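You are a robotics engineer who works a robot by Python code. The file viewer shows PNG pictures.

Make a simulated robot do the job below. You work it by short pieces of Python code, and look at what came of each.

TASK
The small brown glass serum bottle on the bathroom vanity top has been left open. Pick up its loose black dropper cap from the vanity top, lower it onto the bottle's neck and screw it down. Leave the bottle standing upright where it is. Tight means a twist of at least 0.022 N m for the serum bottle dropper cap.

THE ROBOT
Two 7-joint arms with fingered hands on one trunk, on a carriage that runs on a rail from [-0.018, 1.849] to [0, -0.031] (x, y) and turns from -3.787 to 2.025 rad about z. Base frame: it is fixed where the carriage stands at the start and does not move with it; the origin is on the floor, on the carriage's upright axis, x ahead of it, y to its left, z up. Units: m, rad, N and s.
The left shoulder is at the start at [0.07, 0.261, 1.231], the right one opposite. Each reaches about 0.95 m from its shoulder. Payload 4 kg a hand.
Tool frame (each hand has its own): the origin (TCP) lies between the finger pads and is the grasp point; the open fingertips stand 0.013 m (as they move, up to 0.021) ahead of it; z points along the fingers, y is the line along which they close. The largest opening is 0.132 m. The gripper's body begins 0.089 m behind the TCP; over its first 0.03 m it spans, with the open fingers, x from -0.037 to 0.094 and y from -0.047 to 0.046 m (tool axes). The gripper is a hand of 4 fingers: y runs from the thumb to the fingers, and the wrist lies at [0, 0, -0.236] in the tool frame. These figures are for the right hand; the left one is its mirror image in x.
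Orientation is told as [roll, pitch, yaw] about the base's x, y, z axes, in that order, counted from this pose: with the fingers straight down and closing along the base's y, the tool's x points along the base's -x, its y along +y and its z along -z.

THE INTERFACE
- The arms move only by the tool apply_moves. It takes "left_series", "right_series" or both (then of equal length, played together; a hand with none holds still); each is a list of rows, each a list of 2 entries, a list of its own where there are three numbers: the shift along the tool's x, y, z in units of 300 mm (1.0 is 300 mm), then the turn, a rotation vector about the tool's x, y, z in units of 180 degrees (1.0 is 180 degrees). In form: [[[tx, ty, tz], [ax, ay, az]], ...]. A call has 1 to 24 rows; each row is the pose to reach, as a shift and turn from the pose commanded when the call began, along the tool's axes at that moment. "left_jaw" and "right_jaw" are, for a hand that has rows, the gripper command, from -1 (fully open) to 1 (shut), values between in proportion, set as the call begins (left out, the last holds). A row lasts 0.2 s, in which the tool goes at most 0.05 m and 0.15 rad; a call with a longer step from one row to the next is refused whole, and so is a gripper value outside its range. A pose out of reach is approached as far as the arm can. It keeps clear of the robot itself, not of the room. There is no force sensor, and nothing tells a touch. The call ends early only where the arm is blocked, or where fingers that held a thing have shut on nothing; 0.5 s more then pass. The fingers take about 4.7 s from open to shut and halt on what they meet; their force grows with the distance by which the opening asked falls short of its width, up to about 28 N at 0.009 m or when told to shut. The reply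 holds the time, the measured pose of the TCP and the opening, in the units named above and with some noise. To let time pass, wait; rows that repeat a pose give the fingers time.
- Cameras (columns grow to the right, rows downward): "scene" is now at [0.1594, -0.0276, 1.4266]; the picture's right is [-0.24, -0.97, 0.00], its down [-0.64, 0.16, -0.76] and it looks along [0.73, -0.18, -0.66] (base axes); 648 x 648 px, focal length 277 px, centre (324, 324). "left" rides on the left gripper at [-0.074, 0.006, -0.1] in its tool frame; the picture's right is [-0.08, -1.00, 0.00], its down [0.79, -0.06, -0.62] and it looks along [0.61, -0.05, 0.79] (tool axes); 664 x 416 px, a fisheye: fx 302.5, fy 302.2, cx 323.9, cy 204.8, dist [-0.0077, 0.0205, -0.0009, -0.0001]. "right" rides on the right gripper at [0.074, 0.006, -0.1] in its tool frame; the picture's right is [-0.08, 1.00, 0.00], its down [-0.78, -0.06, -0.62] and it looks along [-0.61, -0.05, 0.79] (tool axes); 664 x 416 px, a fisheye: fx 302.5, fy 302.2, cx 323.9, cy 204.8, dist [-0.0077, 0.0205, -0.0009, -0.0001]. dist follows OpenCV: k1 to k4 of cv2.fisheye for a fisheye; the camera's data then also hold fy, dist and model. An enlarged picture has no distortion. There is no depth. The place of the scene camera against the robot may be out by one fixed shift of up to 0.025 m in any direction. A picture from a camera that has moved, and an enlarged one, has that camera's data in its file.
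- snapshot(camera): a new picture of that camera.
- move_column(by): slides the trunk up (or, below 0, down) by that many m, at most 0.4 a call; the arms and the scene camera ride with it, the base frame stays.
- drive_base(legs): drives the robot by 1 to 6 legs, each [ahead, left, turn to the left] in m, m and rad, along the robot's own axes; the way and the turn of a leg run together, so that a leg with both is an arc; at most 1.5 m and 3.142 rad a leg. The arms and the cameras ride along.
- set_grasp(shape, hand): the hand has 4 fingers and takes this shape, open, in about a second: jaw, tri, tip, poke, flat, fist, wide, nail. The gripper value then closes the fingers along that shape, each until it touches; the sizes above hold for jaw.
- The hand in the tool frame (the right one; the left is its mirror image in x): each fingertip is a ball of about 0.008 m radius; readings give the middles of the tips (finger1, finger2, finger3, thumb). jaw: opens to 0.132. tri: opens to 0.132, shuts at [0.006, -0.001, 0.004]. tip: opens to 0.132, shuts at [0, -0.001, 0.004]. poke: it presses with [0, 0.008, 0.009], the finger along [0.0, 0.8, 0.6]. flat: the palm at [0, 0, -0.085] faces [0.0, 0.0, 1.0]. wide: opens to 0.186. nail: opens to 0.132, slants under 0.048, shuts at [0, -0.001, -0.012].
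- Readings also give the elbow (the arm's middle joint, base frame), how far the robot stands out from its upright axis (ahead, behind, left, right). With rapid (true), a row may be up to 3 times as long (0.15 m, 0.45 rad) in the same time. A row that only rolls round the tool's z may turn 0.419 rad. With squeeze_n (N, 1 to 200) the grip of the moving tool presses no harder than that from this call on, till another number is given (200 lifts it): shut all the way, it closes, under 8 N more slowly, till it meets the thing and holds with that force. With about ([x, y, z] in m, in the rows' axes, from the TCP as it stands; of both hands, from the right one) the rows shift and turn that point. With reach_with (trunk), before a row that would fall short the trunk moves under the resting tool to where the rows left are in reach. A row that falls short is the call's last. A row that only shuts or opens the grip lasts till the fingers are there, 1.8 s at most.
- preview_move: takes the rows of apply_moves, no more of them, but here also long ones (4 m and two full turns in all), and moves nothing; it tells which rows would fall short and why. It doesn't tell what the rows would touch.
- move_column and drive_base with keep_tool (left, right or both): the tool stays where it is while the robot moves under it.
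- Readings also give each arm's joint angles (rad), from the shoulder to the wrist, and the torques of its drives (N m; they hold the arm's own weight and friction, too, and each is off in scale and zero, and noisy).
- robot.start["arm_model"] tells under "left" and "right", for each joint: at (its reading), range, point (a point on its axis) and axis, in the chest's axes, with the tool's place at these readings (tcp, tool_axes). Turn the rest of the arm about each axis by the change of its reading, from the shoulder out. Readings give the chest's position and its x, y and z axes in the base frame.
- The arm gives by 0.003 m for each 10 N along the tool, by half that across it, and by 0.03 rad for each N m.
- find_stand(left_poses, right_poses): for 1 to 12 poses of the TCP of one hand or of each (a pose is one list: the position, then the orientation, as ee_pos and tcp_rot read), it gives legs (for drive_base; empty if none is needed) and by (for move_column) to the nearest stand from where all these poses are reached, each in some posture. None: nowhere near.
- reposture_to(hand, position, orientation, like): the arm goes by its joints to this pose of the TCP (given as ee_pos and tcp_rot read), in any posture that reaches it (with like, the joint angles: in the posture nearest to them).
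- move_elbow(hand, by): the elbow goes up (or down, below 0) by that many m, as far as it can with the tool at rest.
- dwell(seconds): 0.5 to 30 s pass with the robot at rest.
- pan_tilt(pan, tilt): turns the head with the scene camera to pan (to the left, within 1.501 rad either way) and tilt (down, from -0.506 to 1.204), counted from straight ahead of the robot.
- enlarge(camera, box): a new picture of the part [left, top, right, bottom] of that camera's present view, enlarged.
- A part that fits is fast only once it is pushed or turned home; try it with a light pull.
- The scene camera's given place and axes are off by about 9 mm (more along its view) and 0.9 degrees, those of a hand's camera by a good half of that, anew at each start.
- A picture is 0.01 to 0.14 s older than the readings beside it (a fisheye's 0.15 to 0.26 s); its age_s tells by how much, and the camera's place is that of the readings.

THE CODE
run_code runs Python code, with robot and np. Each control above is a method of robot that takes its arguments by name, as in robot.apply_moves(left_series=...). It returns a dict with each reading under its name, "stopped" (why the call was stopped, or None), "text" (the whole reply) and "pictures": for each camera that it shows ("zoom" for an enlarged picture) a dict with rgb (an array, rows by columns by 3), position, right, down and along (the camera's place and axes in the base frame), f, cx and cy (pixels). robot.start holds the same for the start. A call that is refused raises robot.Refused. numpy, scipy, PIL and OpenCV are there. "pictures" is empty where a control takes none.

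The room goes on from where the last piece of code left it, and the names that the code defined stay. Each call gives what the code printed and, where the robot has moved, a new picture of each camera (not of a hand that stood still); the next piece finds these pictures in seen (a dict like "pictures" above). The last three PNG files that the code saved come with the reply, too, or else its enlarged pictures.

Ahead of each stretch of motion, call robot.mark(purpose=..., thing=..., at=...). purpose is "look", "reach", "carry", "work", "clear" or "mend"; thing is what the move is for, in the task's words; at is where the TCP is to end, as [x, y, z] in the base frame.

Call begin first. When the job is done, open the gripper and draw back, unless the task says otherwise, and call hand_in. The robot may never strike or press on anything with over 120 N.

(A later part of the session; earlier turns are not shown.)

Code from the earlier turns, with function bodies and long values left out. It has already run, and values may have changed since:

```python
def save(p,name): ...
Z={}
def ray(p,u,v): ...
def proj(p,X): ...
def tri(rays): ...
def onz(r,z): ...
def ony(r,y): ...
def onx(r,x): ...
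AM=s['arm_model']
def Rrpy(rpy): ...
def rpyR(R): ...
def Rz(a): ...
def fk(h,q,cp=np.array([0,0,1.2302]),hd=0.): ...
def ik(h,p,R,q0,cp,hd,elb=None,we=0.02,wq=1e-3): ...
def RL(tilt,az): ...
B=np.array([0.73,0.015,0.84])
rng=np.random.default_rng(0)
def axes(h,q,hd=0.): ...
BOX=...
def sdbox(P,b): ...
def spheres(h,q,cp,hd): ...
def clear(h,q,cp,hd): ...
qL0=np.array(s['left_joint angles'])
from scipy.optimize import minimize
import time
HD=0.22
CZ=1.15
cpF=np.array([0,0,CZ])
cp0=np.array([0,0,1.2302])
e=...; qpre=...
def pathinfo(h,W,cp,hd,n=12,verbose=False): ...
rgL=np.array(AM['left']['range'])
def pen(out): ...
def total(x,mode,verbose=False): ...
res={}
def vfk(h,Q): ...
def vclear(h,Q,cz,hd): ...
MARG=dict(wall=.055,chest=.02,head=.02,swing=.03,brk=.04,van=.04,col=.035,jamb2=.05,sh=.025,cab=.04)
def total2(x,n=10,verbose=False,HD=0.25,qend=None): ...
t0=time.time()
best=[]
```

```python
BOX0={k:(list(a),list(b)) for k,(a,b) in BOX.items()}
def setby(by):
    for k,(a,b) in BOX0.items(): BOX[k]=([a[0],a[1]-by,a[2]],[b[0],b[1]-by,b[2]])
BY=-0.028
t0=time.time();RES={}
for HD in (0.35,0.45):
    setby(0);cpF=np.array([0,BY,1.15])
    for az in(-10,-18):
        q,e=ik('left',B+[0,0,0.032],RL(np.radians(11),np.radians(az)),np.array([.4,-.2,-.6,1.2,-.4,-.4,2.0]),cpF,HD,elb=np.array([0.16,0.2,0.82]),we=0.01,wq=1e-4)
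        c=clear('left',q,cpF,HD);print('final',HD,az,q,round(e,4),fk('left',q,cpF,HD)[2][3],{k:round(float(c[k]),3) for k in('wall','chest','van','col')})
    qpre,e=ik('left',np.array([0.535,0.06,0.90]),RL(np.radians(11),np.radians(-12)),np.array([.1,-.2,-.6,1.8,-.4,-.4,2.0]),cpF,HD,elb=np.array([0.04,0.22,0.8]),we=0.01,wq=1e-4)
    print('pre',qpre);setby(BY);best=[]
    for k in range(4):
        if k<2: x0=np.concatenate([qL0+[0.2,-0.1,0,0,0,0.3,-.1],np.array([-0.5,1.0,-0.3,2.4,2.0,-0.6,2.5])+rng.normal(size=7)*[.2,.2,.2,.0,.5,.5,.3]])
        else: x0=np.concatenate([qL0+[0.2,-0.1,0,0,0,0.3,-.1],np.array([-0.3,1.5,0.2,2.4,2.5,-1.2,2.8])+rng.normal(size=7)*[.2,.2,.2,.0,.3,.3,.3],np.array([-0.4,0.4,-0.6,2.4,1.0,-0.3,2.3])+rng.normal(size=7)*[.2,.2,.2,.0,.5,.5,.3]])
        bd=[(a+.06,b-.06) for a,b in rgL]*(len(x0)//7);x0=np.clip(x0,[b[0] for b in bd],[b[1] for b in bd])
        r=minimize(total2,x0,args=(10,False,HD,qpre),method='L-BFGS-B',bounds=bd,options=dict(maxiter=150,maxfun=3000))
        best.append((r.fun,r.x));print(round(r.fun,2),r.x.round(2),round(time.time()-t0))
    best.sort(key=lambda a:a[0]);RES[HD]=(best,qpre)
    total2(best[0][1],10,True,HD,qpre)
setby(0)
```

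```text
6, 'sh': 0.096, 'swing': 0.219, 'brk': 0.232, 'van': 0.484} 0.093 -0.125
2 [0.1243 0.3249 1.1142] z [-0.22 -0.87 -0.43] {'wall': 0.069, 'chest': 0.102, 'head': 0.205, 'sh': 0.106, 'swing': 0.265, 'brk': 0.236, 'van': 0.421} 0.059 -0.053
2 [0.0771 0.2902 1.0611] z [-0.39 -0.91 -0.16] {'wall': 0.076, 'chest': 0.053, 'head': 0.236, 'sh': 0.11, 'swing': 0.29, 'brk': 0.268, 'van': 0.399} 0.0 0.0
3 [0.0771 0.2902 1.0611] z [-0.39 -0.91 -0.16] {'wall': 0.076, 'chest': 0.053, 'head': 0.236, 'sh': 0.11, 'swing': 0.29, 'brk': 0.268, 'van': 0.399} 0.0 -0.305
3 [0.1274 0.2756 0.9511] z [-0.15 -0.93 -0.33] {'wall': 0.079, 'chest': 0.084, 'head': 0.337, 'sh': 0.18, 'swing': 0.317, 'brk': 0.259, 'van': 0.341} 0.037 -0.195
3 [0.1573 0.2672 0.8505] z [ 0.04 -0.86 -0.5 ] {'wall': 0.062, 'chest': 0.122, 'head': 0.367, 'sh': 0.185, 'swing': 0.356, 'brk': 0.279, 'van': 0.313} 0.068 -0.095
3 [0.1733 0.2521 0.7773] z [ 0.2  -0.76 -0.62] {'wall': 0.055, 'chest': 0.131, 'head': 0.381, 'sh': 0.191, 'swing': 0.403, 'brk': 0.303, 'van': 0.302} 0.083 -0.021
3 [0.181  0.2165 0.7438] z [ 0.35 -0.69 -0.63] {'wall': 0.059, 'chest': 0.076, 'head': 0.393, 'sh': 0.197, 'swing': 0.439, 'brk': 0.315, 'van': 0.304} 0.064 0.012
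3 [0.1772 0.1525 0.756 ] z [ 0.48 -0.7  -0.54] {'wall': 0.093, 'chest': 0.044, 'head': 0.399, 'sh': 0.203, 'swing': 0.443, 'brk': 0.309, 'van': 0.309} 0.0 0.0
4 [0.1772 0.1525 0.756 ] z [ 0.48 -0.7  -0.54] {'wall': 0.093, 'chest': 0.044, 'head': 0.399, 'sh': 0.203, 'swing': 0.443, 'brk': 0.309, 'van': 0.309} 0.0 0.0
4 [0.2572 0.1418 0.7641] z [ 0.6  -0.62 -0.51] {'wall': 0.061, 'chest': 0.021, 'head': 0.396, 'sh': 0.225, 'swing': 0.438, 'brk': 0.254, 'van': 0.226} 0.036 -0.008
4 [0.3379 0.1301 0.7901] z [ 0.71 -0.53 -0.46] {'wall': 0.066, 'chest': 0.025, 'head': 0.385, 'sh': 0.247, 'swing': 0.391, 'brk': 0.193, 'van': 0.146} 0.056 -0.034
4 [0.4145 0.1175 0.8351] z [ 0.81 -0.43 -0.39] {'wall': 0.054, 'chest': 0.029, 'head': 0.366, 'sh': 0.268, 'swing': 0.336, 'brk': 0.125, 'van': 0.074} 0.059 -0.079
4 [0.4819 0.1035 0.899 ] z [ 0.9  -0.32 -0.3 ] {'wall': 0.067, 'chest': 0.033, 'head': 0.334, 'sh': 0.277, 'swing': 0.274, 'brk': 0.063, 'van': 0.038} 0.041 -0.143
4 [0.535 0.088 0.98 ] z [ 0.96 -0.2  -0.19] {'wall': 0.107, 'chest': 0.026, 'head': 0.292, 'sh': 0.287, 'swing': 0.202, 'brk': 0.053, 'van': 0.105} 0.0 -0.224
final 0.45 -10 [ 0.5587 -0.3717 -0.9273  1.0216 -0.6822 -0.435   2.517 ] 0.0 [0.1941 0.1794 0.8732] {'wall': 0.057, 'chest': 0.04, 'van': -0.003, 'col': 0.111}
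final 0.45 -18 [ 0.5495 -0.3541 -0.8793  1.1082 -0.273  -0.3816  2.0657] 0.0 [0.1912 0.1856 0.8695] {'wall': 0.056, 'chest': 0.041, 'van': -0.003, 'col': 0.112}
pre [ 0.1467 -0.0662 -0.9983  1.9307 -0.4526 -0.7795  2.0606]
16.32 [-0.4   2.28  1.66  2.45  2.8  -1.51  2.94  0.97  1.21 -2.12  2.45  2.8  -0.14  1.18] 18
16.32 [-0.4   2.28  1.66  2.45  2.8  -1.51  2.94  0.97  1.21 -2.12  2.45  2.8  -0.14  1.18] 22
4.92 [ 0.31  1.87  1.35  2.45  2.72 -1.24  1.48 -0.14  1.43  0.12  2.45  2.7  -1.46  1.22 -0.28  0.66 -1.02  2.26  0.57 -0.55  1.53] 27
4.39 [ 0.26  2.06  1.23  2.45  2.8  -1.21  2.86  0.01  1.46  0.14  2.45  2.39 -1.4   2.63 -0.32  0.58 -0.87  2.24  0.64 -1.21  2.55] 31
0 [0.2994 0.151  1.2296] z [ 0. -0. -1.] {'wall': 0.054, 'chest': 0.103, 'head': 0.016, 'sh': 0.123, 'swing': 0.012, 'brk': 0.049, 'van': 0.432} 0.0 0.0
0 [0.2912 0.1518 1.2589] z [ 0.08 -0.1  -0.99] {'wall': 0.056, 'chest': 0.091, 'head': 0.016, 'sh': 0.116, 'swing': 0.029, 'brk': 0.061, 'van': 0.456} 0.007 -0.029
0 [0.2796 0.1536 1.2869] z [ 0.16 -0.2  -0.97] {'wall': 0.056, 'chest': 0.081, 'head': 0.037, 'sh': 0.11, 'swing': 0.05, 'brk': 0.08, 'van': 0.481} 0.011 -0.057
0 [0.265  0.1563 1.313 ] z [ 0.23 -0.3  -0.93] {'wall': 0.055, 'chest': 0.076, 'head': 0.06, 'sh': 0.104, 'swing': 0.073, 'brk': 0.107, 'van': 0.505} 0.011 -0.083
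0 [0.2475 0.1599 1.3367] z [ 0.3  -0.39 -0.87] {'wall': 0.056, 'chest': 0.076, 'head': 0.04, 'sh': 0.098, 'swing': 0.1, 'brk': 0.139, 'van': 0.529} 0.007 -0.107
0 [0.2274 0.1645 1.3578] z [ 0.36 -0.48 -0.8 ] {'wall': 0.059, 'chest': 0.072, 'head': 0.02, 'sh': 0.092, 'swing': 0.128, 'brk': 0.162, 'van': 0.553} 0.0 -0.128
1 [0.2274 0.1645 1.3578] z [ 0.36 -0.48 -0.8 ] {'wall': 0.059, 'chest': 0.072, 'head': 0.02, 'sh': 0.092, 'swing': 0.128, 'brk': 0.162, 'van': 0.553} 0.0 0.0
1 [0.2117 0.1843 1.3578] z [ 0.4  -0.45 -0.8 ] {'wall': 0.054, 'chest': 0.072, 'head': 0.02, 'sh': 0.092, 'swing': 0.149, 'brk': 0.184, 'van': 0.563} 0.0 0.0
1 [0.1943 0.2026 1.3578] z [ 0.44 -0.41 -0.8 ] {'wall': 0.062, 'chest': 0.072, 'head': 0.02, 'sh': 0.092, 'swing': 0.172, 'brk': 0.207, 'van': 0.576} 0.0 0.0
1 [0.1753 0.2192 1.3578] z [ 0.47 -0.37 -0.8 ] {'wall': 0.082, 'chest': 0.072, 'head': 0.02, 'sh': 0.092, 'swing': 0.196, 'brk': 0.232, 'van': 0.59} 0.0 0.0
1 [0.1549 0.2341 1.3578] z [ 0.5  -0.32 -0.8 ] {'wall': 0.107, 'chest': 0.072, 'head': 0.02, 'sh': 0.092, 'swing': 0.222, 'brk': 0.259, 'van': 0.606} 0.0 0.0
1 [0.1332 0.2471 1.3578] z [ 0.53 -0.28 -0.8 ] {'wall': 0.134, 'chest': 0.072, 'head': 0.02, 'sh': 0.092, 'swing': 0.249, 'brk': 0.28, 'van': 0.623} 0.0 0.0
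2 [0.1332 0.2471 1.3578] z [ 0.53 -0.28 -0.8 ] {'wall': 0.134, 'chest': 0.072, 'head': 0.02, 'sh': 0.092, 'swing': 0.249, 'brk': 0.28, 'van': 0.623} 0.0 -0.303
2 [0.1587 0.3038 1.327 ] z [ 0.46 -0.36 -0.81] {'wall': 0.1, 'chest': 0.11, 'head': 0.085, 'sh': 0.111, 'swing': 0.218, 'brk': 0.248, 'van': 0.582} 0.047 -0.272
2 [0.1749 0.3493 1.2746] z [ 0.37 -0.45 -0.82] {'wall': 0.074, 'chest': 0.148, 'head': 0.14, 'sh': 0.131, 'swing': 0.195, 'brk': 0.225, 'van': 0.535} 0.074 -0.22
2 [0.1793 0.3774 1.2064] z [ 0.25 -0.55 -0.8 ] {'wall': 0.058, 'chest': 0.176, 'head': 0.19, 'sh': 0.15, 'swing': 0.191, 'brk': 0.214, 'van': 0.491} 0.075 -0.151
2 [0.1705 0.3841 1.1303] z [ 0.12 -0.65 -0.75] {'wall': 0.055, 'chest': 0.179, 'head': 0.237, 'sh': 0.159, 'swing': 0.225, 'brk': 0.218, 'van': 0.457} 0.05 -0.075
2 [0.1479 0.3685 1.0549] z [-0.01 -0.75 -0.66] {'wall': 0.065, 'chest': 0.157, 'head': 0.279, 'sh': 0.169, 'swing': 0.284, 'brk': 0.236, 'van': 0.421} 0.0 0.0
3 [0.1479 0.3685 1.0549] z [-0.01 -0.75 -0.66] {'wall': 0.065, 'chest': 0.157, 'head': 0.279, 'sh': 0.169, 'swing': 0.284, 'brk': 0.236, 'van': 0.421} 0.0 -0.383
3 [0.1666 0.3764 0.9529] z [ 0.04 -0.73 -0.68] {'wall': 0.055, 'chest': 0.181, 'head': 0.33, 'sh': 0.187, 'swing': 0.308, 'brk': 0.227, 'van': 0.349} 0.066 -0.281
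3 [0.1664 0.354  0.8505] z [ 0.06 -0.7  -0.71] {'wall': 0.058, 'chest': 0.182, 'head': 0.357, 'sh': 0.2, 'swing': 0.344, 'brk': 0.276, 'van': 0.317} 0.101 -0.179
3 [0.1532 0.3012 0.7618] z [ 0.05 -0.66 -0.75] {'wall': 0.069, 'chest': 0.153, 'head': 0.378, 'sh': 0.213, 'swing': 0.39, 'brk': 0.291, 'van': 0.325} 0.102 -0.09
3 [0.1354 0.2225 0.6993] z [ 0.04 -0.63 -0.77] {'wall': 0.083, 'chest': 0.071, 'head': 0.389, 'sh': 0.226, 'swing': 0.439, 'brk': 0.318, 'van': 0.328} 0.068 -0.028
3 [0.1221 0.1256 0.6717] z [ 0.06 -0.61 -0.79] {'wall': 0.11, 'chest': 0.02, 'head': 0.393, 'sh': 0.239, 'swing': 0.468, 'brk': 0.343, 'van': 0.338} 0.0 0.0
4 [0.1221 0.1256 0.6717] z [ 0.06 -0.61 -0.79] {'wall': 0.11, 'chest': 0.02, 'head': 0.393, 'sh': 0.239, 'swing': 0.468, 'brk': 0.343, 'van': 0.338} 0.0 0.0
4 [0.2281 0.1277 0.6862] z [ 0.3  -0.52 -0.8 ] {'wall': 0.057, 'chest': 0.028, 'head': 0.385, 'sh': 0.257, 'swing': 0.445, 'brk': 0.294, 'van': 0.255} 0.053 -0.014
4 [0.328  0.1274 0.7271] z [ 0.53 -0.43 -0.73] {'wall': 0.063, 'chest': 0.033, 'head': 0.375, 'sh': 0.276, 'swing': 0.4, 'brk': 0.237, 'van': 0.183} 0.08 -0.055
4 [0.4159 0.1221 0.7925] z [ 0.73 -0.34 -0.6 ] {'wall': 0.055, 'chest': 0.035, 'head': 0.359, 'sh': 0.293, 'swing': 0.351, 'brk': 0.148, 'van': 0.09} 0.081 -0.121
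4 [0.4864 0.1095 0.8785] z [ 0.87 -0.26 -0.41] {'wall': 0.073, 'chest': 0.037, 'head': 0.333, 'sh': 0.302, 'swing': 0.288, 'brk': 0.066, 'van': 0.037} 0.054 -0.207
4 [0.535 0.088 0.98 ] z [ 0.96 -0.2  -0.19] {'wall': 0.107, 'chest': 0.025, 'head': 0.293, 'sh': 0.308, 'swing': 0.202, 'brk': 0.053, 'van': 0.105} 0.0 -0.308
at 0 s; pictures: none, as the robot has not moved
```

```python
HD=0.40;CZ=1.15;cpF=np.array([0,BY,CZ]);setby(0)
qpre,e=ik('left',np.array([0.53,0.06,0.925]),RL(np.radians(11),np.radians(-14)),np.array([.1,-.2,-.6,1.8,-.4,-.4,2.0]),cpF,HD,elb=np.array([0.04,0.20,0.8]),we=0.01,wq=1e-4)
print(qpre,{k:round(float(v),3) for k,v in clear('left',qpre,cpF,HD).items()})
MARG=dict(wall=.055,chest=.025,head=.03,swing=.03,brk=.035,van=.04,col=.04,jamb2=.05,sh=.03,cab=.04)
def total3(x,verbose=False,n=10):
    w=x.reshape(-1,7);W=np.array([qL0,w[0],*w,qpre]);H=np.array([0,0]+[HD]*(len(W)-2))
    u=np.linspace(0,1,n+1);ns=len(W)-1
    Q=(W[:-1,None]+(W[1:]-W[:-1])[:,None]*u[None,:,None]).reshape(-1,7);hd=(H[:-1,None]+np.diff(H)[:,None]*u).ravel()
    m=2*(n+1);setby(0);o1=vclear('left',Q[:m],CZ,hd[:m]);setby(-0.02);o2=vclear('left',Q[m:],CZ,hd[m:]);setby(0)
    o={k:np.concatenate([o1[k],o2[k]]) for k in o1};T=o['t'].reshape(ns,n+1,3)
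    d=T[:,-1:]-T[:,:1];ww=np.clip(((T-T[:,:1])*d).sum(-1)/np.maximum((d*d).sum(-1),1e-9),0,1)
    dev=np.linalg.norm(T-T[:,:1]-ww[...,None]*d,axis=-1);sink=np.minimum(T[:,:1,2],T[:,-1:,2])-T[...,2]
    c=0
    for k,mm in MARG.items():
        mg=np.full(len(Q),mm);mg[:n+1]=np.minimum(mm,o[k][0]+0.03*u);c+=(np.maximum(0,mg-o[k])**2).sum()
    c+=(np.maximum(0,dev-.14)**2).sum()+(np.maximum(0,sink-.025)**2).sum()
    rl=np.linalg.norm(np.diff(o['R'],axis=0),axis=(1,2)).sum()/1.414
    if verbose:
        for j in range(ns):
            sl=slice(j*(n+1),(j+1)*(n+1));i=sl.stop-1
            print(j,Rz(hd[i])@o['t'][i]+[0,0,CZ],'z',(Rz(hd[i])@o['R'][i][:,2]).round(2),{k:round(float(o[k][sl].min()),3) for k in MARG},dev[j].max().round(3),sink[j].max().round(3))
    return 3000*c+0.3*np.linalg.norm(np.diff(W,axis=0),axis=1).sum()+np.linalg.norm(np.diff(T,axis=1),axis=-1).sum()+0.15*rl
t0=time.time();best=[]
for x0 in [RES[0.45][0][0][1],RES[0.45][0][1][1],RES[0.35][0][0][1]]:
    bd=[(a+.09,b-.09) for a,b in rgL]*3;x0=np.clip(x0,[b[0] for b in bd],[b[1] for b in bd])
    r=minimize(total3,x0,method='L-BFGS-B',bounds=bd,options=dict(maxiter=250,maxfun=4000))
    best.append((r.fun,r.x));print(round(r.fun,2),r.x.reshape(-1,7).round(2),round(time.time()-t0));total3(r.x,True)
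best.sort(key=lambda a:a[0]);WP=best[0][1].reshape(-1,7)
```

```text
[ 0.0929 -0.1083 -0.9128  2.0455 -0.3577 -0.8506  1.8734] {'wall': 0.099, 'van': 0.05, 'splash': 0.101, 'cab': 0.144, 'swing': 0.257, 'brk': 0.065, 'jamb2': 0.25, 'chest': 0.017, 'head': 0.262, 'col': 0.045}
9.36 [[ 0.29  2.23  1.16  2.42  2.75 -0.95  2.91]
 [ 0.08  1.52  0.11  2.42  2.63 -1.74  2.81]
 [-0.4   1.01 -1.14  2.29  0.42 -1.39  2.91]] 9
0 [0.254  0.1074 1.3089] z [ 0.42 -0.56 -0.71] {'wall': 0.028, 'chest': 0.079, 'head': 0.011, 'swing': 0.024, 'brk': 0.042, 'van': 0.364, 'col': 0.206, 'jamb2': 0.287, 'sh': 0.123, 'cab': 0.092} 0.014 0.0
1 [0.1921 0.1978 1.3089] z [ 0.61 -0.35 -0.71] {'wall': 0.044, 'chest': 0.079, 'head': 0.027, 'swing': 0.109, 'brk': 0.137, 'van': 0.492, 'col': 0.206, 'jamb2': 0.079, 'sh': 0.143, 'cab': 0.187} 0.0 0.0
2 [0.0776 0.375  1.0004] z [-0.42 -0.68 -0.6 ] {'wall': 0.054, 'chest': 0.079, 'head': 0.027, 'swing': 0.17, 'brk': 0.198, 'van': 0.414, 'col': 0.206, 'jamb2': 0.069, 'sh': 0.114, 'cab': 0.248} 0.082 0.0
3 [-0.1054  0.2764  0.5626] z [-0.42 -0.14 -0.9 ] {'wall': 0.064, 'chest': 0.075, 'head': 0.266, 'swing': 0.285, 'brk': 0.287, 'van': 0.394, 'col': 0.13, 'jamb2': 0.057, 'sh': 0.126, 'cab': 0.331} 0.106 0.0
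4 [0.53  0.088 0.925] z [ 0.95 -0.24 -0.19] {'wall': 0.053, 'chest': 0.017, 'head': 0.271, 'swing': 0.257, 'brk': 0.059, 'van': 0.017, 'col': 0.044, 'jamb2': 0.054, 'sh': 0.224, 'cab': 0.142} 0.142 0.013
6.18 [[-0.05  1.81  1.75  2.42  2.67 -1.39  0.52]
 [-0.09  1.6   0.28  2.42  2.77 -1.65  0.37]
 [ 0.71  1.26 -2.03  2.42  0.41 -0.54  1.16]] 18
0 [0.2103 0.2104 1.331 ] z [ 0.51 -0.59 -0.63] {'wall': 0.028, 'chest': 0.024, 'head': 0.013, 'swing': 0.027, 'brk': 0.042, 'van': 0.364, 'col': 0.14, 'jamb2': 0.316, 'sh': 0.077, 'cab': 0.092} 0.029 0.0
1 [0.1117 0.2757 1.331 ] z [ 0.7  -0.34 -0.63] {'wall': 0.078, 'chest': 0.085, 'head': 0.048, 'swing': 0.149, 'brk': 0.179, 'van': 0.522, 'col': 0.229, 'jamb2': 0.147, 'sh': 0.087, 'cab': 0.229} 0.0 0.0
2 [0.0778 0.3516 1.029 ] z [-0.41 -0.75 -0.52] {'wall': 0.055, 'chest': 0.085, 'head': 0.048, 'swing': 0.179, 'brk': 0.201, 'van': 0.399, 'col': 0.219, 'jamb2': 0.138, 'sh': 0.068, 'cab': 0.251} 0.07 0.0
3 [0.1127 0.2644 0.6558] z [ 0.15 -0.52 -0.84] {'wall': 0.055, 'chest': 0.084, 'head': 0.226, 'swing': 0.278, 'brk': 0.262, 'van': 0.303, 'col': 0.139, 'jamb2': 0.16, 'sh': 0.068, 'cab': 0.33} 0.111 0.0
4 [0.53  0.088 0.925] z [ 0.95 -0.24 -0.19] {'wall': 0.053, 'chest': 0.017, 'head': 0.271, 'swing': 0.257, 'brk': 0.059, 'van': 0.039, 'col': 0.045, 'jamb2': 0.194, 'sh': 0.184, 'cab': 0.142} 0.107 0.0
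6.13 [[ 0.48  2.01  1.2   2.29  2.77 -0.89  2.91]
 [ 0.33  1.83 -0.14  2.42  2.77 -1.66  2.42]
 [ 0.77  1.24 -2.09  2.42  0.51 -0.42  1.79]] 26
0 [0.1786 0.1288 1.4454] z [ 0.46 -0.82 -0.33] {'wall': 0.028, 'chest': 0.1, 'head': 0.014, 'swing': 0.02, 'brk': 0.042, 'van': 0.364, 'col': 0.207, 'jamb2': 0.286, 'sh': 0.123, 'cab': 0.092} 0.046 0.0
1 [0.1143 0.1882 1.4454] z [ 0.75 -0.58 -0.33] {'wall': 0.088, 'chest': 0.124, 'head': 0.052, 'swing': 0.167, 'brk': 0.197, 'van': 0.548, 'col': 0.257, 'jamb2': 0.078, 'sh': 0.192, 'cab': 0.247} 0.0 0.0
2 [0.0566 0.3857 1.0415] z [-0.4  -0.67 -0.63] {'wall': 0.059, 'chest': 0.105, 'head': 0.045, 'swing': 0.186, 'brk': 0.215, 'van': 0.447, 'col': 0.219, 'jamb2': 0.063, 'sh': 0.079, 'cab': 0.265} 0.115 0.0
3 [0.1164 0.2378 0.6702] z [ 0.15 -0.63 -0.76] {'wall': 0.054, 'chest': 0.103, 'head': 0.235, 'swing': 0.283, 'brk': 0.303, 'van': 0.315, 'col': 0.079, 'jamb2': 0.139, 'sh': 0.079, 'cab': 0.346} 0.141 0.003
4 [0.53  0.088 0.925] z [ 0.95 -0.24 -0.19] {'wall': 0.053, 'chest': 0.017, 'head': 0.271, 'swing': 0.257, 'brk': 0.059, 'van': 0.037, 'col': 0.045, 'jamb2': 0.201, 'sh': 0.183, 'cab': 0.142} 0.114 0.0
at 0 s; pictures: none, as the robot has not moved
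```

```python
x0=np.array([[0.29,2.23,1.16,2.42,2.75,-0.95,2.88],[0.15,1.6,0.05,2.42,2.7,-1.7,2.5],[0.77,1.24,-2.09,2.42,0.51,-0.42,1.79]]).ravel()
r=minimize(lambda x: total3(x)+3*np.linalg.norm(fk('left',x[:7])[0]-fk('left',qL0)[0]),x0,method='L-BFGS-B',bounds=bd,options=dict(maxiter=250,maxfun=4000))
print(r.x.reshape(-1,7).round(2),total3(r.x,True));WP=r.x.reshape(-1,7)
LOG=[]
def rd(r,keys=None):
    global last
    last=r;LOG.append(r)
    print('stopped:',r['stopped'],'t',r.get('time_s'))
    for k in r:
        if k in('text','pictures','stopped','time_s','chest axes','stands out'): continue
        if keys is None or any(x in k for x in keys): print(' ',k,r[k])
robot.mark(purpose='reach',thing='dropper cap',at=[0.493,-0.25,1.055])
r=robot.move_column(by=-0.08);rd(r)
```

```text
0 [0.2538 0.1074 1.3041] z [ 0.41 -0.56 -0.72] {'wall': 0.028, 'chest': 0.079, 'head': 0.011, 'swing': 0.025, 'brk': 0.042, 'van': 0.364, 'col': 0.205, 'jamb2': 0.291, 'sh': 0.123, 'cab': 0.092} 0.013 0.0
1 [0.192  0.1978 1.3041] z [ 0.59 -0.35 -0.72] {'wall': 0.044, 'chest': 0.079, 'head': 0.027, 'swing': 0.109, 'brk': 0.136, 'van': 0.488, 'col': 0.205, 'jamb2': 0.083, 'sh': 0.142, 'cab': 0.186} 0.0 0.0
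2 [0.0434 0.3716 1.0238] z [-0.53 -0.69 -0.5 ] {'wall': 0.053, 'chest': 0.079, 'head': 0.027, 'swing': 0.178, 'brk': 0.208, 'van': 0.427, 'col': 0.202, 'jamb2': 0.074, 'sh': 0.072, 'cab': 0.258} 0.077 0.0
3 [0.114  0.2426 0.6701] z [ 0.16 -0.62 -0.76] {'wall': 0.055, 'chest': 0.089, 'head': 0.24, 'swing': 0.282, 'brk': 0.29, 'van': 0.312, 'col': 0.083, 'jamb2': 0.157, 'sh': 0.072, 'cab': 0.334} 0.116 0.005
4 [0.53  0.088 0.925] z [ 0.95 -0.24 -0.19] {'wall': 0.054, 'chest': 0.017, 'head': 0.271, 'swing': 0.257, 'brk': 0.059, 'van': 0.038, 'col': 0.045, 'jamb2': 0.2, 'sh': 0.183, 'cab': 0.142} 0.116 0.0
[[ 0.27  2.23  1.16  2.42  2.76 -0.96  2.89]
 [ 0.14  1.65 -0.01  2.42  2.77 -1.77  2.52]
 [ 0.8   1.25 -2.12  2.42  0.49 -0.41  1.79]] 7.81499578154369
stopped: None t 1.5
  left_ee_pos [0.299, 0.1504, 1.1502]
  left_tcp_rot [-0.005, -0.003, 0.001]
  left_gripper_width 0.1318
  left_shape jaw
  left_fingertips [[-0.0232, 0.0734, 0.0055], [0.0001, 0.074, 0.0048], [0.0232, 0.0733, 0.0059], [-0.0002, -0.0757, 0.0037]]
  left_joint angles [-0.178, 2.56, 1.117, 2.402, 2.705, -1.229, 2.883]
  left_joint torques [6.37, 3.54, 2.81, -6.29, -1.01, 0.02, -0.03]
  left_elbow [0.1396, 0.4455, 1.4717]
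  right_ee_pos [0.4912, -0.2516, 1.0544]
  right_tcp_rot [0.001, 0.001, 0.0]
  right_gripper_width 0.1323
  right_shape jaw
  right_fingertips [[0.0232, 0.074, 0.0049], [0.0003, 0.0742, 0.0046], [-0.0232, 0.0745, 0.0045], [0.0001, -0.0756, 0.0044]]
  right_joint angles [1.566, 0.831, -1.164, 1.763, -1.494, 1.967, 2.519]
  right_joint torques [18.68, 1.1, 8.72, -0.01, 0.64, -0.04, -0.04]
  right_elbow [0.3423, -0.5156, 1.1587]
  trunk travel left (down, up) [-0.628, 0.312]
  robot x, y, heading [-0.0021, -0.001, 0.002]
  chest position [-0.001, -0.0004, 1.1499]
  head pan, tilt [-0.248, 0.716]
at 2 s; pictures: scene, right, left
```

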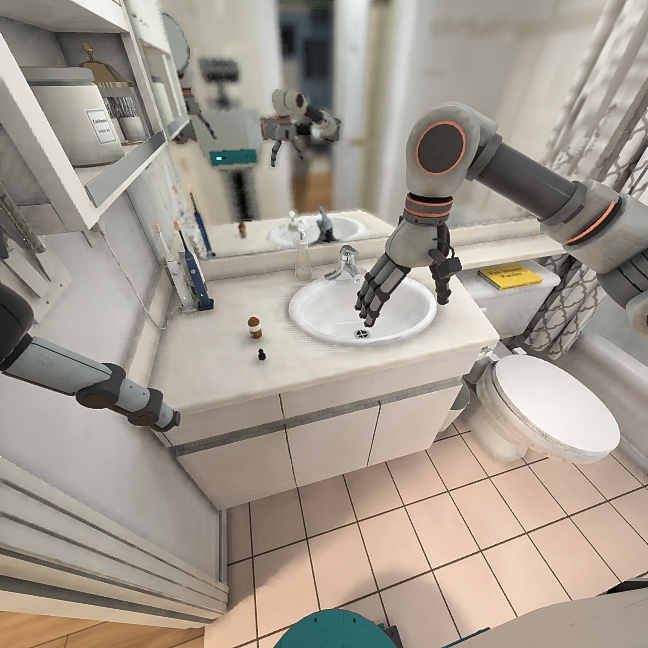

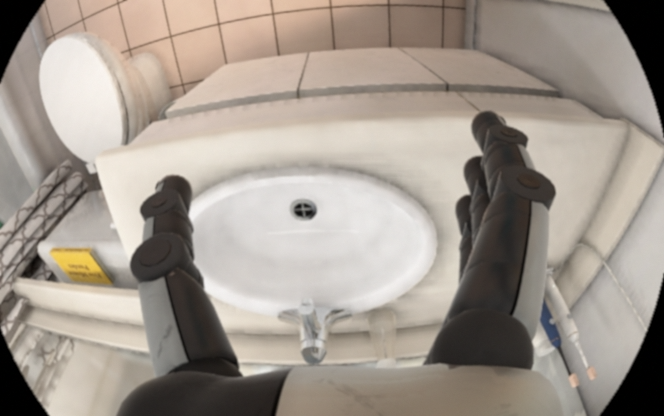

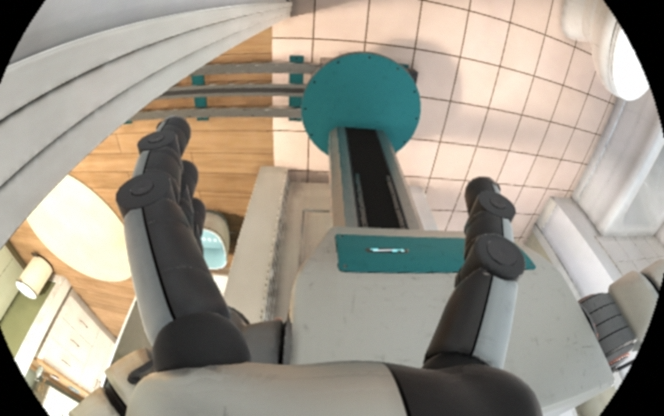

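```python
def zoom_at(cam,X,half,p=None):
    if p is None: p=robot.snapshot(camera=cam)['pictures'][cam]
    u,v=proj(p,X)[0];H,W=p['rgb'].shape[:2]
    u=int(round(np.clip(u,half,W-half)));v=int(round(np.clip(v,half,H-half)))
    return robot.enlarge(camera=cam,box=[u-half,v-half,u+half,v+half])['pictures']['zoom']
Z['b2']=zoom_at('scene',[0.73,0.015,0.87],20);Z['c2']=zoom_at('scene',[0.642,0.006,0.855],20)
def repost(h,q,purpose,thing):
    cp=np.array(last['chest position']);hd=last['robot x, y, heading'][2]
    t,R,_=fk(h,q,cp,hd)
    robot.mark(purpose=purpose,thing=thing,at=[float(x) for x in t])
    return robot.reposture_to(hand=h,position=[float(x) for x in t],orientation=[float(x) for x in rpyR(R)],like=[float(x) for x in q])
try:
    r=repost('left',WP[0],'reach','serum bottle');rd(r,['left','chest']);print(r['text'][-300:])
except robot.Refused as e: print('refused',e)
```

```text
stopped: None t 3.0
  left_ee_pos [0.2534, 0.1081, 1.3038]
  left_tcp_rot [-0.622, -0.477, 0.061]
  left_gripper_width 0.1319
  left_shape jaw
  left_fingertips [[-0.0232, 0.0734, 0.0055], [0.0001, 0.074, 0.0048], [0.0232, 0.0733, 0.0059], [-0.0002, -0.0757, 0.0037]]
  left_joint angles [0.302, 2.239, 1.131, 2.424, 2.786, -0.944, 2.862]
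  left_joint torques [-0.12, 6.95, 0.91, -7.53, -1.14, 0.54, -0.11]
  left_elbow [0.005, 0.5342, 1.3953]
  trunk travel left (down, up) [-0.628, 0.312]
  chest position [0.0004, -0.0003, 1.1494]
56, 1.1587]
trunk travel left (down, up): [-0.628, 0.312]
robot x, y, heading: [-0.0021, -0.001, 0.002]
stands out: [0.6, 0.219, 2.06, 0.597]
chest position: [0.0004, -0.0003, 1.1494]
chest axes: [[1.0, -0.0001, -0.0003], [0.0001, 1.0, 0.0002], [0.0003, -0.0002, 1.0]]
head pan, tilt: [-0.248, 0.716]
at 3 s; pictures: scene, left, 019_zoom.png, 021_zoom.png
```

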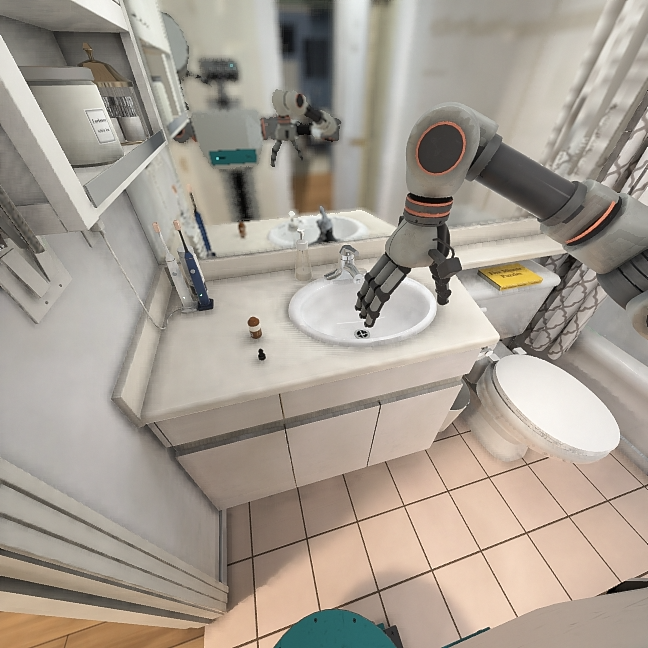

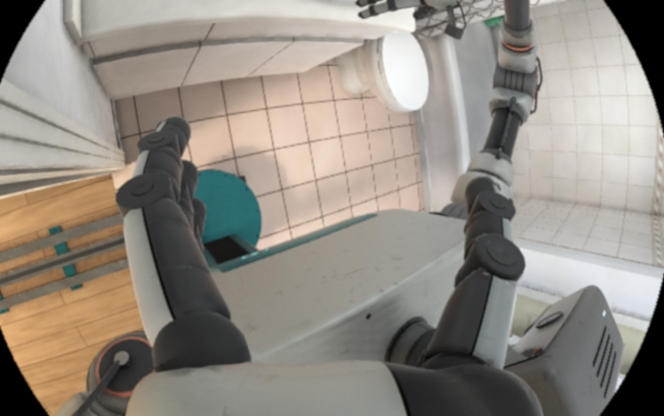

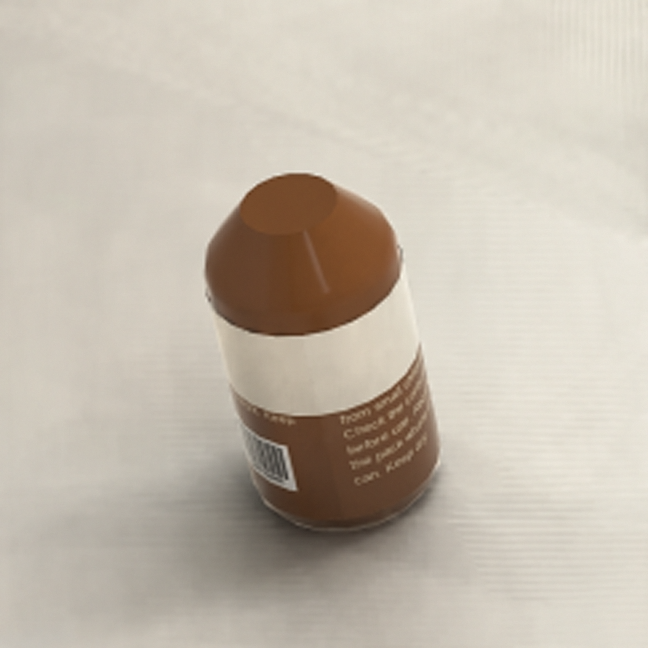

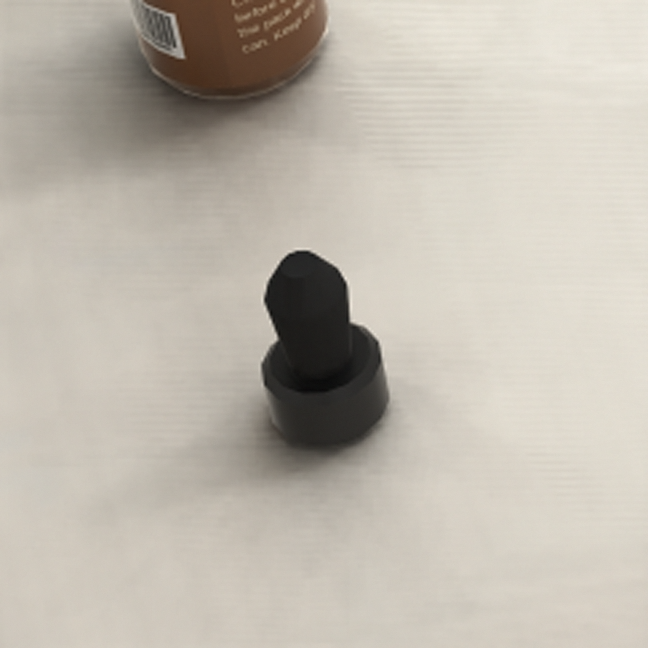

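```python
print(tri([ray(Z['b'],288,166),ray(Z['b2'],289,203)]),tri([ray(Z['c'],294,245),ray(Z['c2'],299,265)]))
robot.mark(purpose='reach',thing='dropper cap',at=[0.551,-0.068,1.055])
r=robot.drive_base(legs=[[-0.0055,-0.027,0.40]]);rd(r);print(r['text'][:200])
```

```text
(array([0.7506, 0.017 , 0.8778]), [np.float64(0.00031108308350212994), np.float64(0.00031108308350213937)]) (array([0.6631, 0.0083, 0.8467]), [np.float64(0.000313175173907787), np.float64(0.000313175173907821)])
stopped: None t 4.8
  left_ee_pos [0.1914, 0.1709, 1.3043]
  left_tcp_rot [-0.623, -0.476, 0.463]
  left_gripper_width 0.1319
  left_shape jaw
  left_fingertips [[-0.0232, 0.0734, 0.0055], [0.0001, 0.074, 0.0048], [0.0232, 0.0733, 0.0059], [-0.0002, -0.0757, 0.0037]]
  left_joint angles [0.3, 2.239, 1.131, 2.423, 2.787, -0.946, 2.862]
  left_joint torques [-0.05, 7.74, 0.74, -7.97, -1.12, 0.52, -0.09]
  left_elbow [-0.2004, 0.4689, 1.3989]
  right_ee_pos [0.5525, -0.0651, 1.0556]
  right_tcp_rot [-0.001, -0.001, 0.402]
  right_gripper_width 0.1323
  right_shape jaw
  right_fingertips [[0.0232, 0.074, 0.0049], [0.0003, 0.0742, 0.0046], [-0.0232, 0.0745, 0.0045], [0.0001, -0.0756, 0.0044]]
  right_joint angles [1.564, 0.831, -1.164, 1.763, -1.494, 1.967, 2.519]
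  right_joint torques [18.69, 0.97, 8.99, -0.63, 0.76, -0.03, -0.04]
  right_elbow [0.5196, -0.3695, 1.1581]
  trunk travel left (down, up) [-0.628, 0.312]
  robot x, y, heading [0.0026, -0.0269, 0.405]
  chest position [0.0014, -0.0263, 1.1497]
  head pan, tilt [-0.248, 0.716]
time_s: 4.8
left_ee_pos: [0.1914, 0.1709, 1.3043]
left_tcp_rot: [-0.623, -0.476, 0.463]
left_gripper_width: 0.1319
left_shape: jaw
left_fingertips: [[-0.0232, 0.0734, 0.0055], [0.0001, 0.074, 0.0048],
at 5 s; pictures: scene, right, left
```

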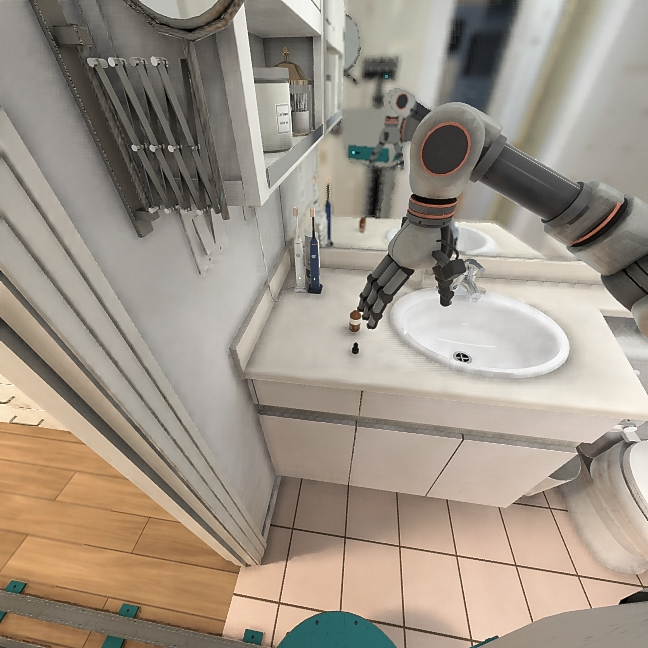

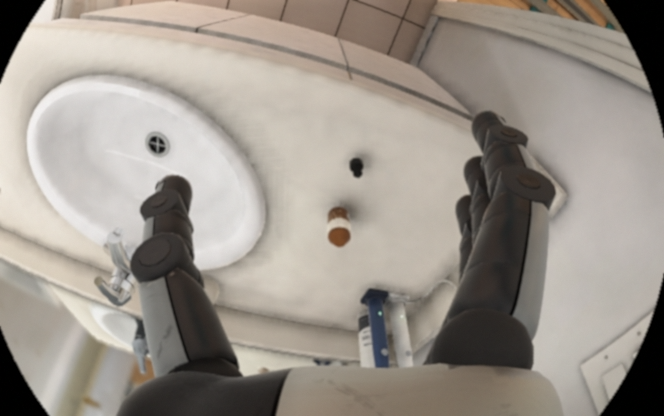

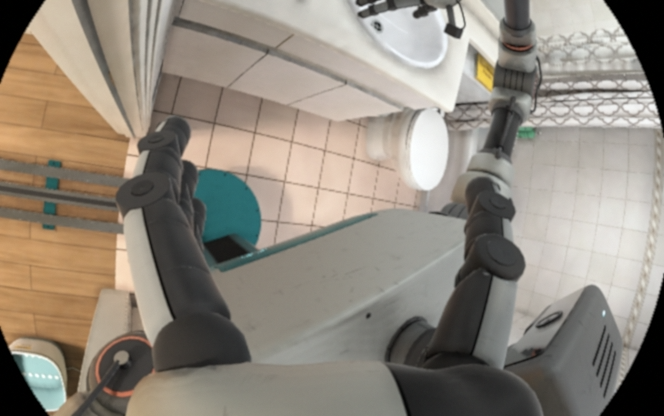

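```python
P3=dict(seen)
Z['b3']=zoom_at('scene',[0.73,0.015,0.87],20,P3['scene']);Z['c3']=zoom_at('scene',[0.642,0.006,0.855],20,P3['scene'])
Z['r3']=robot.enlarge(camera='right',box=[292,147,402,257])['pictures']['zoom']
Z['j3']=robot.enlarge(camera='scene',box=[180,480,310,610])['pictures']['zoom']
Z['jl3']=robot.enlarge(camera='left',box=[60,30,200,170])['pictures']['zoom']
```

```text
at 5 s; pictures: 028_zoom.png, 029_zoom.png, 030_zoom.png
```

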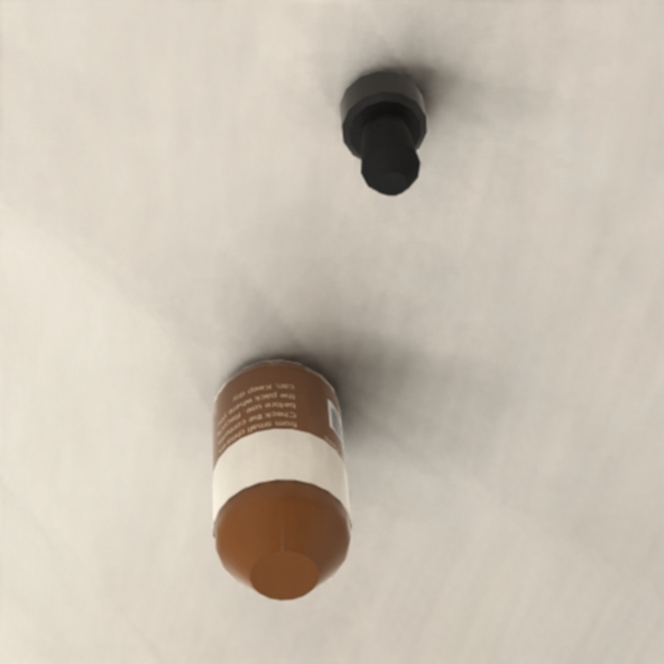

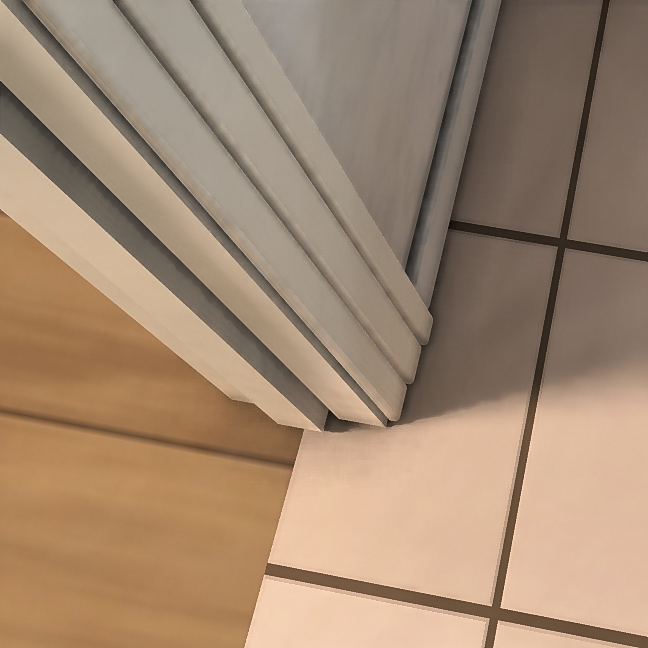

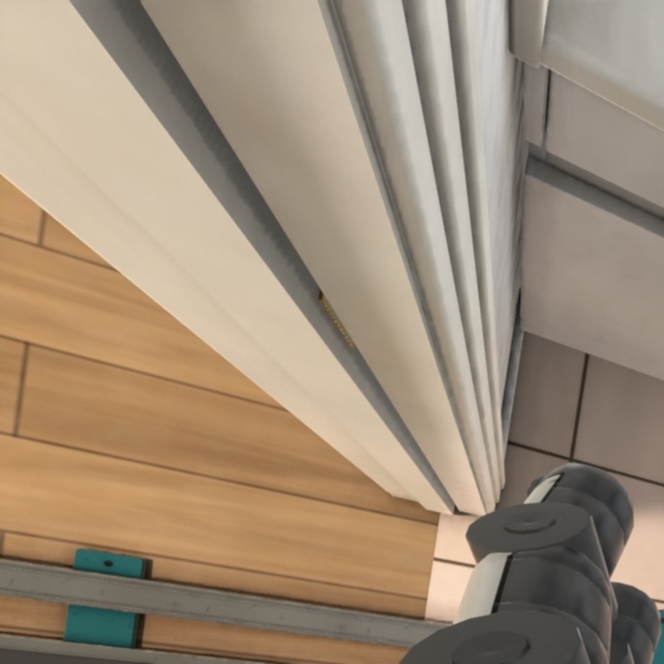

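```python
print('stop',onz(ray(Z['j3'],323,431),0),onz(ray(Z['jl3'],441,513),0))
print('corner',onz(ray(Z['j3'],387,427),0),onz(ray(Z['jl3'],488,514),0),'casing',onz(ray(Z['j3'],402,415),0),onz(ray(Z['j3'],430,343),0))
# vertical-edge bearings
def bear(p,uv): o,d=ray(p,*uv); return (np.array([o[0],o[1],0]),np.array([d[0],d[1],0])/np.hypot(d[0],d[1]))
print('bottle top',tri([ray(Z['b'],288,166),ray(Z['b2'],289,203),ray(Z['r3'],284,575)]))
for z in(0.82,0.83,0.84): print(z,onz(ray(Z['r3'],284,575),z+0.058),onz(ray(Z['b2'],289,203),z+0.058),onz(ray(Z['r3'],392,182),z+0.032),onz(ray(Z['c2'],299,265),z+0.032))
print('van front',[onz(ray(P3['scene'],*uv),0.83) for uv in[(250,372),(400,388),(600,410)]])
```

```text
stop [0.2965 0.3271 0.    ] [0.3045 0.3414 0.    ]
corner [0.306 0.281 0.   ] [0.3206 0.2815 0.    ] casing [0.3143 0.2723 0.    ] [0.3583 0.2647 0.    ]
bottle top (array([0.7286, 0.0149, 0.8948]), [np.float64(0.0025421423037673835), np.float64(0.0008131702712891145), np.float64(0.003018370039898882)])
0.82 [0.7404 0.0197 0.878 ] [0.7504 0.0173 0.878 ] [0.6524 0.0114 0.852 ] [0.6577 0.0083 0.852 ]
0.83 [0.7311 0.0158 0.888 ] [0.7377 0.0164 0.888 ] [0.6467 0.0081 0.862 ] [0.6476 0.0075 0.862 ]
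0.84 [0.7218 0.0118 0.898 ] [0.7251 0.0154 0.898 ] [0.6411 0.0048 0.872 ] [0.6376 0.0068 0.872 ]
van front [array([0.5476, 0.2479, 0.83  ]), array([ 0.5558, -0.1008,  0.83  ]), array([ 0.5639, -0.5116,  0.83  ])]
at 5 s; pictures: none, as the robot has not moved
```

```python
def chk(h,qa,qb,n=20):
    cp=np.array(last['chest position']);hd=last['robot x, y, heading'][2]
    setby(cp[1]);o=vclear(h,np.linspace(qa,qb,n),cp[2],hd);setby(0)
    return {k:round(float(o[k].min()),3) for k in MARG}
for q in (WP[1],WP[2],qpre):
    c=chk('left',np.array(last['left_joint angles']),q);print(c)
    if c['wall']<0.04 or c['van']<0.025: print('too near');break
    try:
        r=repost('left',q,'reach','serum bottle');rd(r,['left_ee','left_joint','left_elbow','chest'])
    except robot.Refused as e: print('refused',e);break
    if r['stopped']: break
```

```text
{'wall': 0.057, 'chest': 0.077, 'head': 0.026, 'swing': 0.181, 'brk': 0.211, 'van': 0.428, 'col': 0.202, 'jamb2': 0.061, 'sh': 0.072, 'cab': 0.26}
stopped: None t 7.0
  left_ee_pos [0.0431, 0.344, 1.0229]
  left_joint angles [0.122, 1.686, -0.014, 2.421, 2.768, -1.749, 2.489]
  left_joint torques [6.55, 14.72, 6.88, -1.02, 0.34, -0.18, 0.04]
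  left_elbow [-0.1574, 0.5906, 1.196]
  chest position [0.0011, -0.0266, 1.1498]
{'wall': 0.061, 'chest': 0.09, 'head': 0.242, 'swing': 0.281, 'brk': 0.289, 'van': 0.316, 'col': 0.083, 'jamb2': 0.152, 'sh': 0.072, 'cab': 0.333}
stopped: None t 10.3
  left_ee_pos [0.1146, 0.217, 0.6702]
  left_joint angles [0.731, 1.262, -2.054, 2.424, 0.513, -0.419, 1.751]
  left_joint torques [5.12, 8.93, 2.33, 6.09, -0.83, 0.56, 0.04]
  left_elbow [-0.0982, 0.59, 1.0369]
  chest position [0.0009, -0.0266, 1.1498]
{'wall': 0.055, 'chest': 0.017, 'head': 0.271, 'swing': 0.257, 'brk': 0.062, 'van': 0.034, 'col': 0.045, 'jamb2': 0.192, 'sh': 0.183, 'cab': 0.143}
stopped: stopped (left hand): the arm was blocked; the commanded pose is now the measured one t 13.7
  left_ee_pos [0.4606, 0.1461, 0.7846]
  left_joint angles [1.431, 0.391, -2.334, 2.157, -0.089, -1.096, -1.286]
  left_joint torques [18.22, -2.21, 8.12, 1.87, -1.09, -0.38, 0.01]
  left_elbow [0.2352, 0.4855, 1.0802]
  chest position [-0.0007, -0.0278, 1.1499]
at 14 s; pictures: scene, left
```

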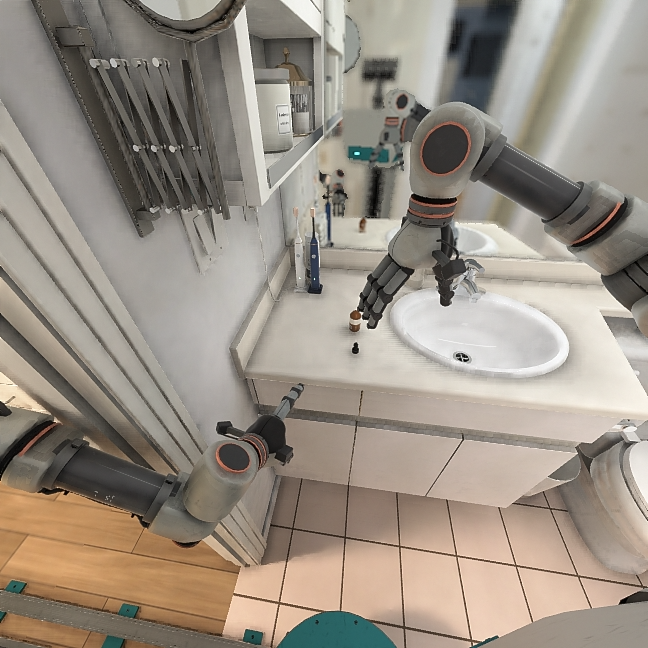

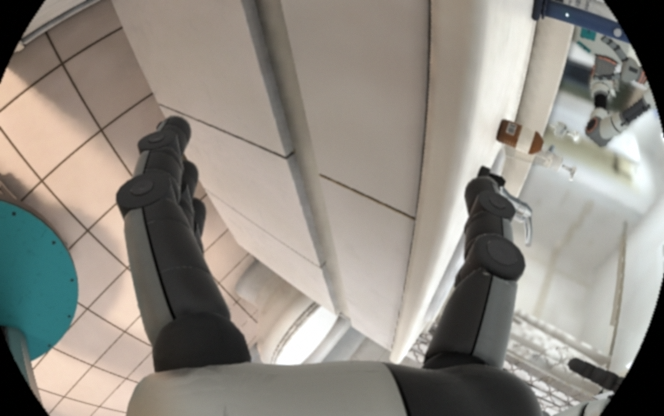

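```python
print(last['text'])
q=np.array(last['left_joint angles']);cp=np.array(last['chest position']);hd=last['robot x, y, heading'][2]
print(chk('left',q,q))
Pq,rq=spheres('left',q,cp,hd);print(np.c_[Pq,rq,sdbox(Pq,BOX['wall'])-rq][:16])
qa=np.array(LOG[-2]['left_joint angles'])
for u in(0.5,1,1.1,1.2,1.3,1.4,1.5):
    qq=qa+(q-qa)*u;t,R,p=fk('left',qq,cp,hd);print(u,qq,t,rpyR(R),p[3])
t,R,p=fk('left',qpre,cp,hd);print(t,rpyR(R))
P4=dict(seen)
Z['l4']=robot.enlarge(camera='left',box=[460,95,570,205])['pictures']['zoom']
z=robot.enlarge(camera='scene',box=[0,330,310,640])
```

```text
time_s: 13.7
left_ee_pos: [0.4606, 0.1461, 0.7846]
left_tcp_rot: [-0.88, -0.057, 1.307]
left_gripper_width: 0.1319
left_shape: jaw
left_fingertips: [[-0.0232, 0.0734, 0.0055], [0.0001, 0.074, 0.0048], [0.0232, 0.0733, 0.0059], [-0.0002, -0.0757, 0.0037]]
left_joint angles: [1.431, 0.391, -2.334, 2.157, -0.089, -1.096, -1.286]
left_joint torques: [18.22, -2.21, 8.12, 1.87, -1.09, -0.38, 0.01]
left_elbow: [0.2352, 0.4855, 1.0802]
right_ee_pos: [0.5507, -0.0643, 1.0551]
right_tcp_rot: [-0.001, -0.003, 0.402]
right_gripper_width: 0.1323
right_shape: jaw
right_fingertips: [[0.0232, 0.074, 0.0049], [0.0003, 0.0742, 0.0046], [-0.0232, 0.0745, 0.0045], [0.0001, -0.0756, 0.0044]]
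right_joint angles: [1.566, 0.831, -1.164, 1.763, -1.494, 1.967, 2.519]
right_joint torques: [19.09, 0.66, 8.75, 0.19, 0.69, 0.1, -0.01]
right_elbow: [0.5196, -0.3695, 1.1581]
trunk travel left (down, up): [-0.627, 0.313]
robot x, y, heading: [0.0026, -0.0271, 0.405]
stands out: [0.911, 0.218, 1.975, 0.596]
chest position: [-0.0007, -0.0278, 1.1499]
chest axes: [[0.9202, 0.3915, 0.0011], [-0.3915, 0.9202, -0.0007], [-0.0013, 0.0002, 1.0]]
head pan, tilt: [-0.248, 0.716]
stopped (left hand): the arm was blocked; the commanded pose is now the measured one
{'wall': -0.012, 'chest': 0.125, 'head': 0.305, 'swing': 0.265, 'brk': 0.159, 'van': 0.022, 'col': 0.199, 'jamb2': 0.308, 'sh': 0.264, 'cab': 0.254}
[[ 0.042   0.314   1.1287  0.065   0.188 ]
 [ 0.0894  0.3574  1.1163  0.065   0.1406]
 [ 0.1368  0.4008  1.1039  0.065   0.0932]
 [ 0.1842  0.4442  1.0916  0.065   0.0458]
 [ 0.2316  0.4876  1.0792  0.075  -0.0116]
 [ 0.2429  0.4474  1.0432  0.06   -0.0079]
 [ 0.2541  0.4072  1.0071  0.052  -0.0111]
 [ 0.2525  0.3596  0.9773  0.045  -0.0025]
 [ 0.2509  0.312   0.9475  0.045  -0.0009]
 [ 0.2494  0.2644  0.9177  0.045   0.0006]
 [ 0.2478  0.2168  0.8878  0.05    0.0174]
 [ 0.2807  0.1865  0.9345  0.05    0.0298]
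 [ 0.3221  0.1775  0.8994  0.04    0.0475]
 [ 0.3495  0.1715  0.8762  0.038   0.0555]
 [ 0.3796  0.1649  0.8507  0.046   0.0541]
 [ 0.3935  0.2409  0.8522  0.022   0.0021]]
0.5 [ 1.081   0.8265 -2.194   2.2905  0.212  -0.7575  0.2325] [0.28   0.1949 0.6703] [ 0.4533  0.254  -2.8918] [0.0715 0.5666 1.0062]
1 [ 1.431  0.391 -2.334  2.157 -0.089 -1.096 -1.286] [0.4585 0.1476 0.7837] [-0.8772 -0.0553  1.3095] [0.2316 0.4876 1.0792]
1.1 [ 1.501   0.3039 -2.362   2.1303 -0.1492 -1.1637 -1.5897] [0.4854 0.1301 0.819 ] [-0.9422 -0.4256  1.0889] [0.2557 0.4646 1.1023]
1.2 [ 1.571   0.2168 -2.39    2.1036 -0.2094 -1.2314 -1.8934] [0.5069 0.1095 0.8569] [-0.9139 -0.8173  0.8689] [0.2761 0.4394 1.127 ]
1.3 [ 1.641   0.1297 -2.418   2.0769 -0.2696 -1.2991 -2.1971] [0.5222 0.086  0.8961] [-0.6452 -1.2004  0.4696] [0.2926 0.412  1.1525]
1.4 [ 1.711   0.0426 -2.446   2.0502 -0.3298 -1.3668 -2.5008] [0.5308 0.0598 0.9353] [ 0.836  -1.3379 -1.0984] [0.3051 0.3828 1.1781]
1.5 [ 1.781  -0.0445 -2.474   2.0235 -0.39   -1.4345 -2.8045] [0.5324 0.0315 0.9732] [ 1.5342 -0.994  -1.8467] [0.3135 0.3518 1.2033]
[0.5289 0.0628 0.9249] [ 0.     -1.3788 -0.2393]
at 14 s; pictures: 035_zoom.png, 036_zoom.png
```

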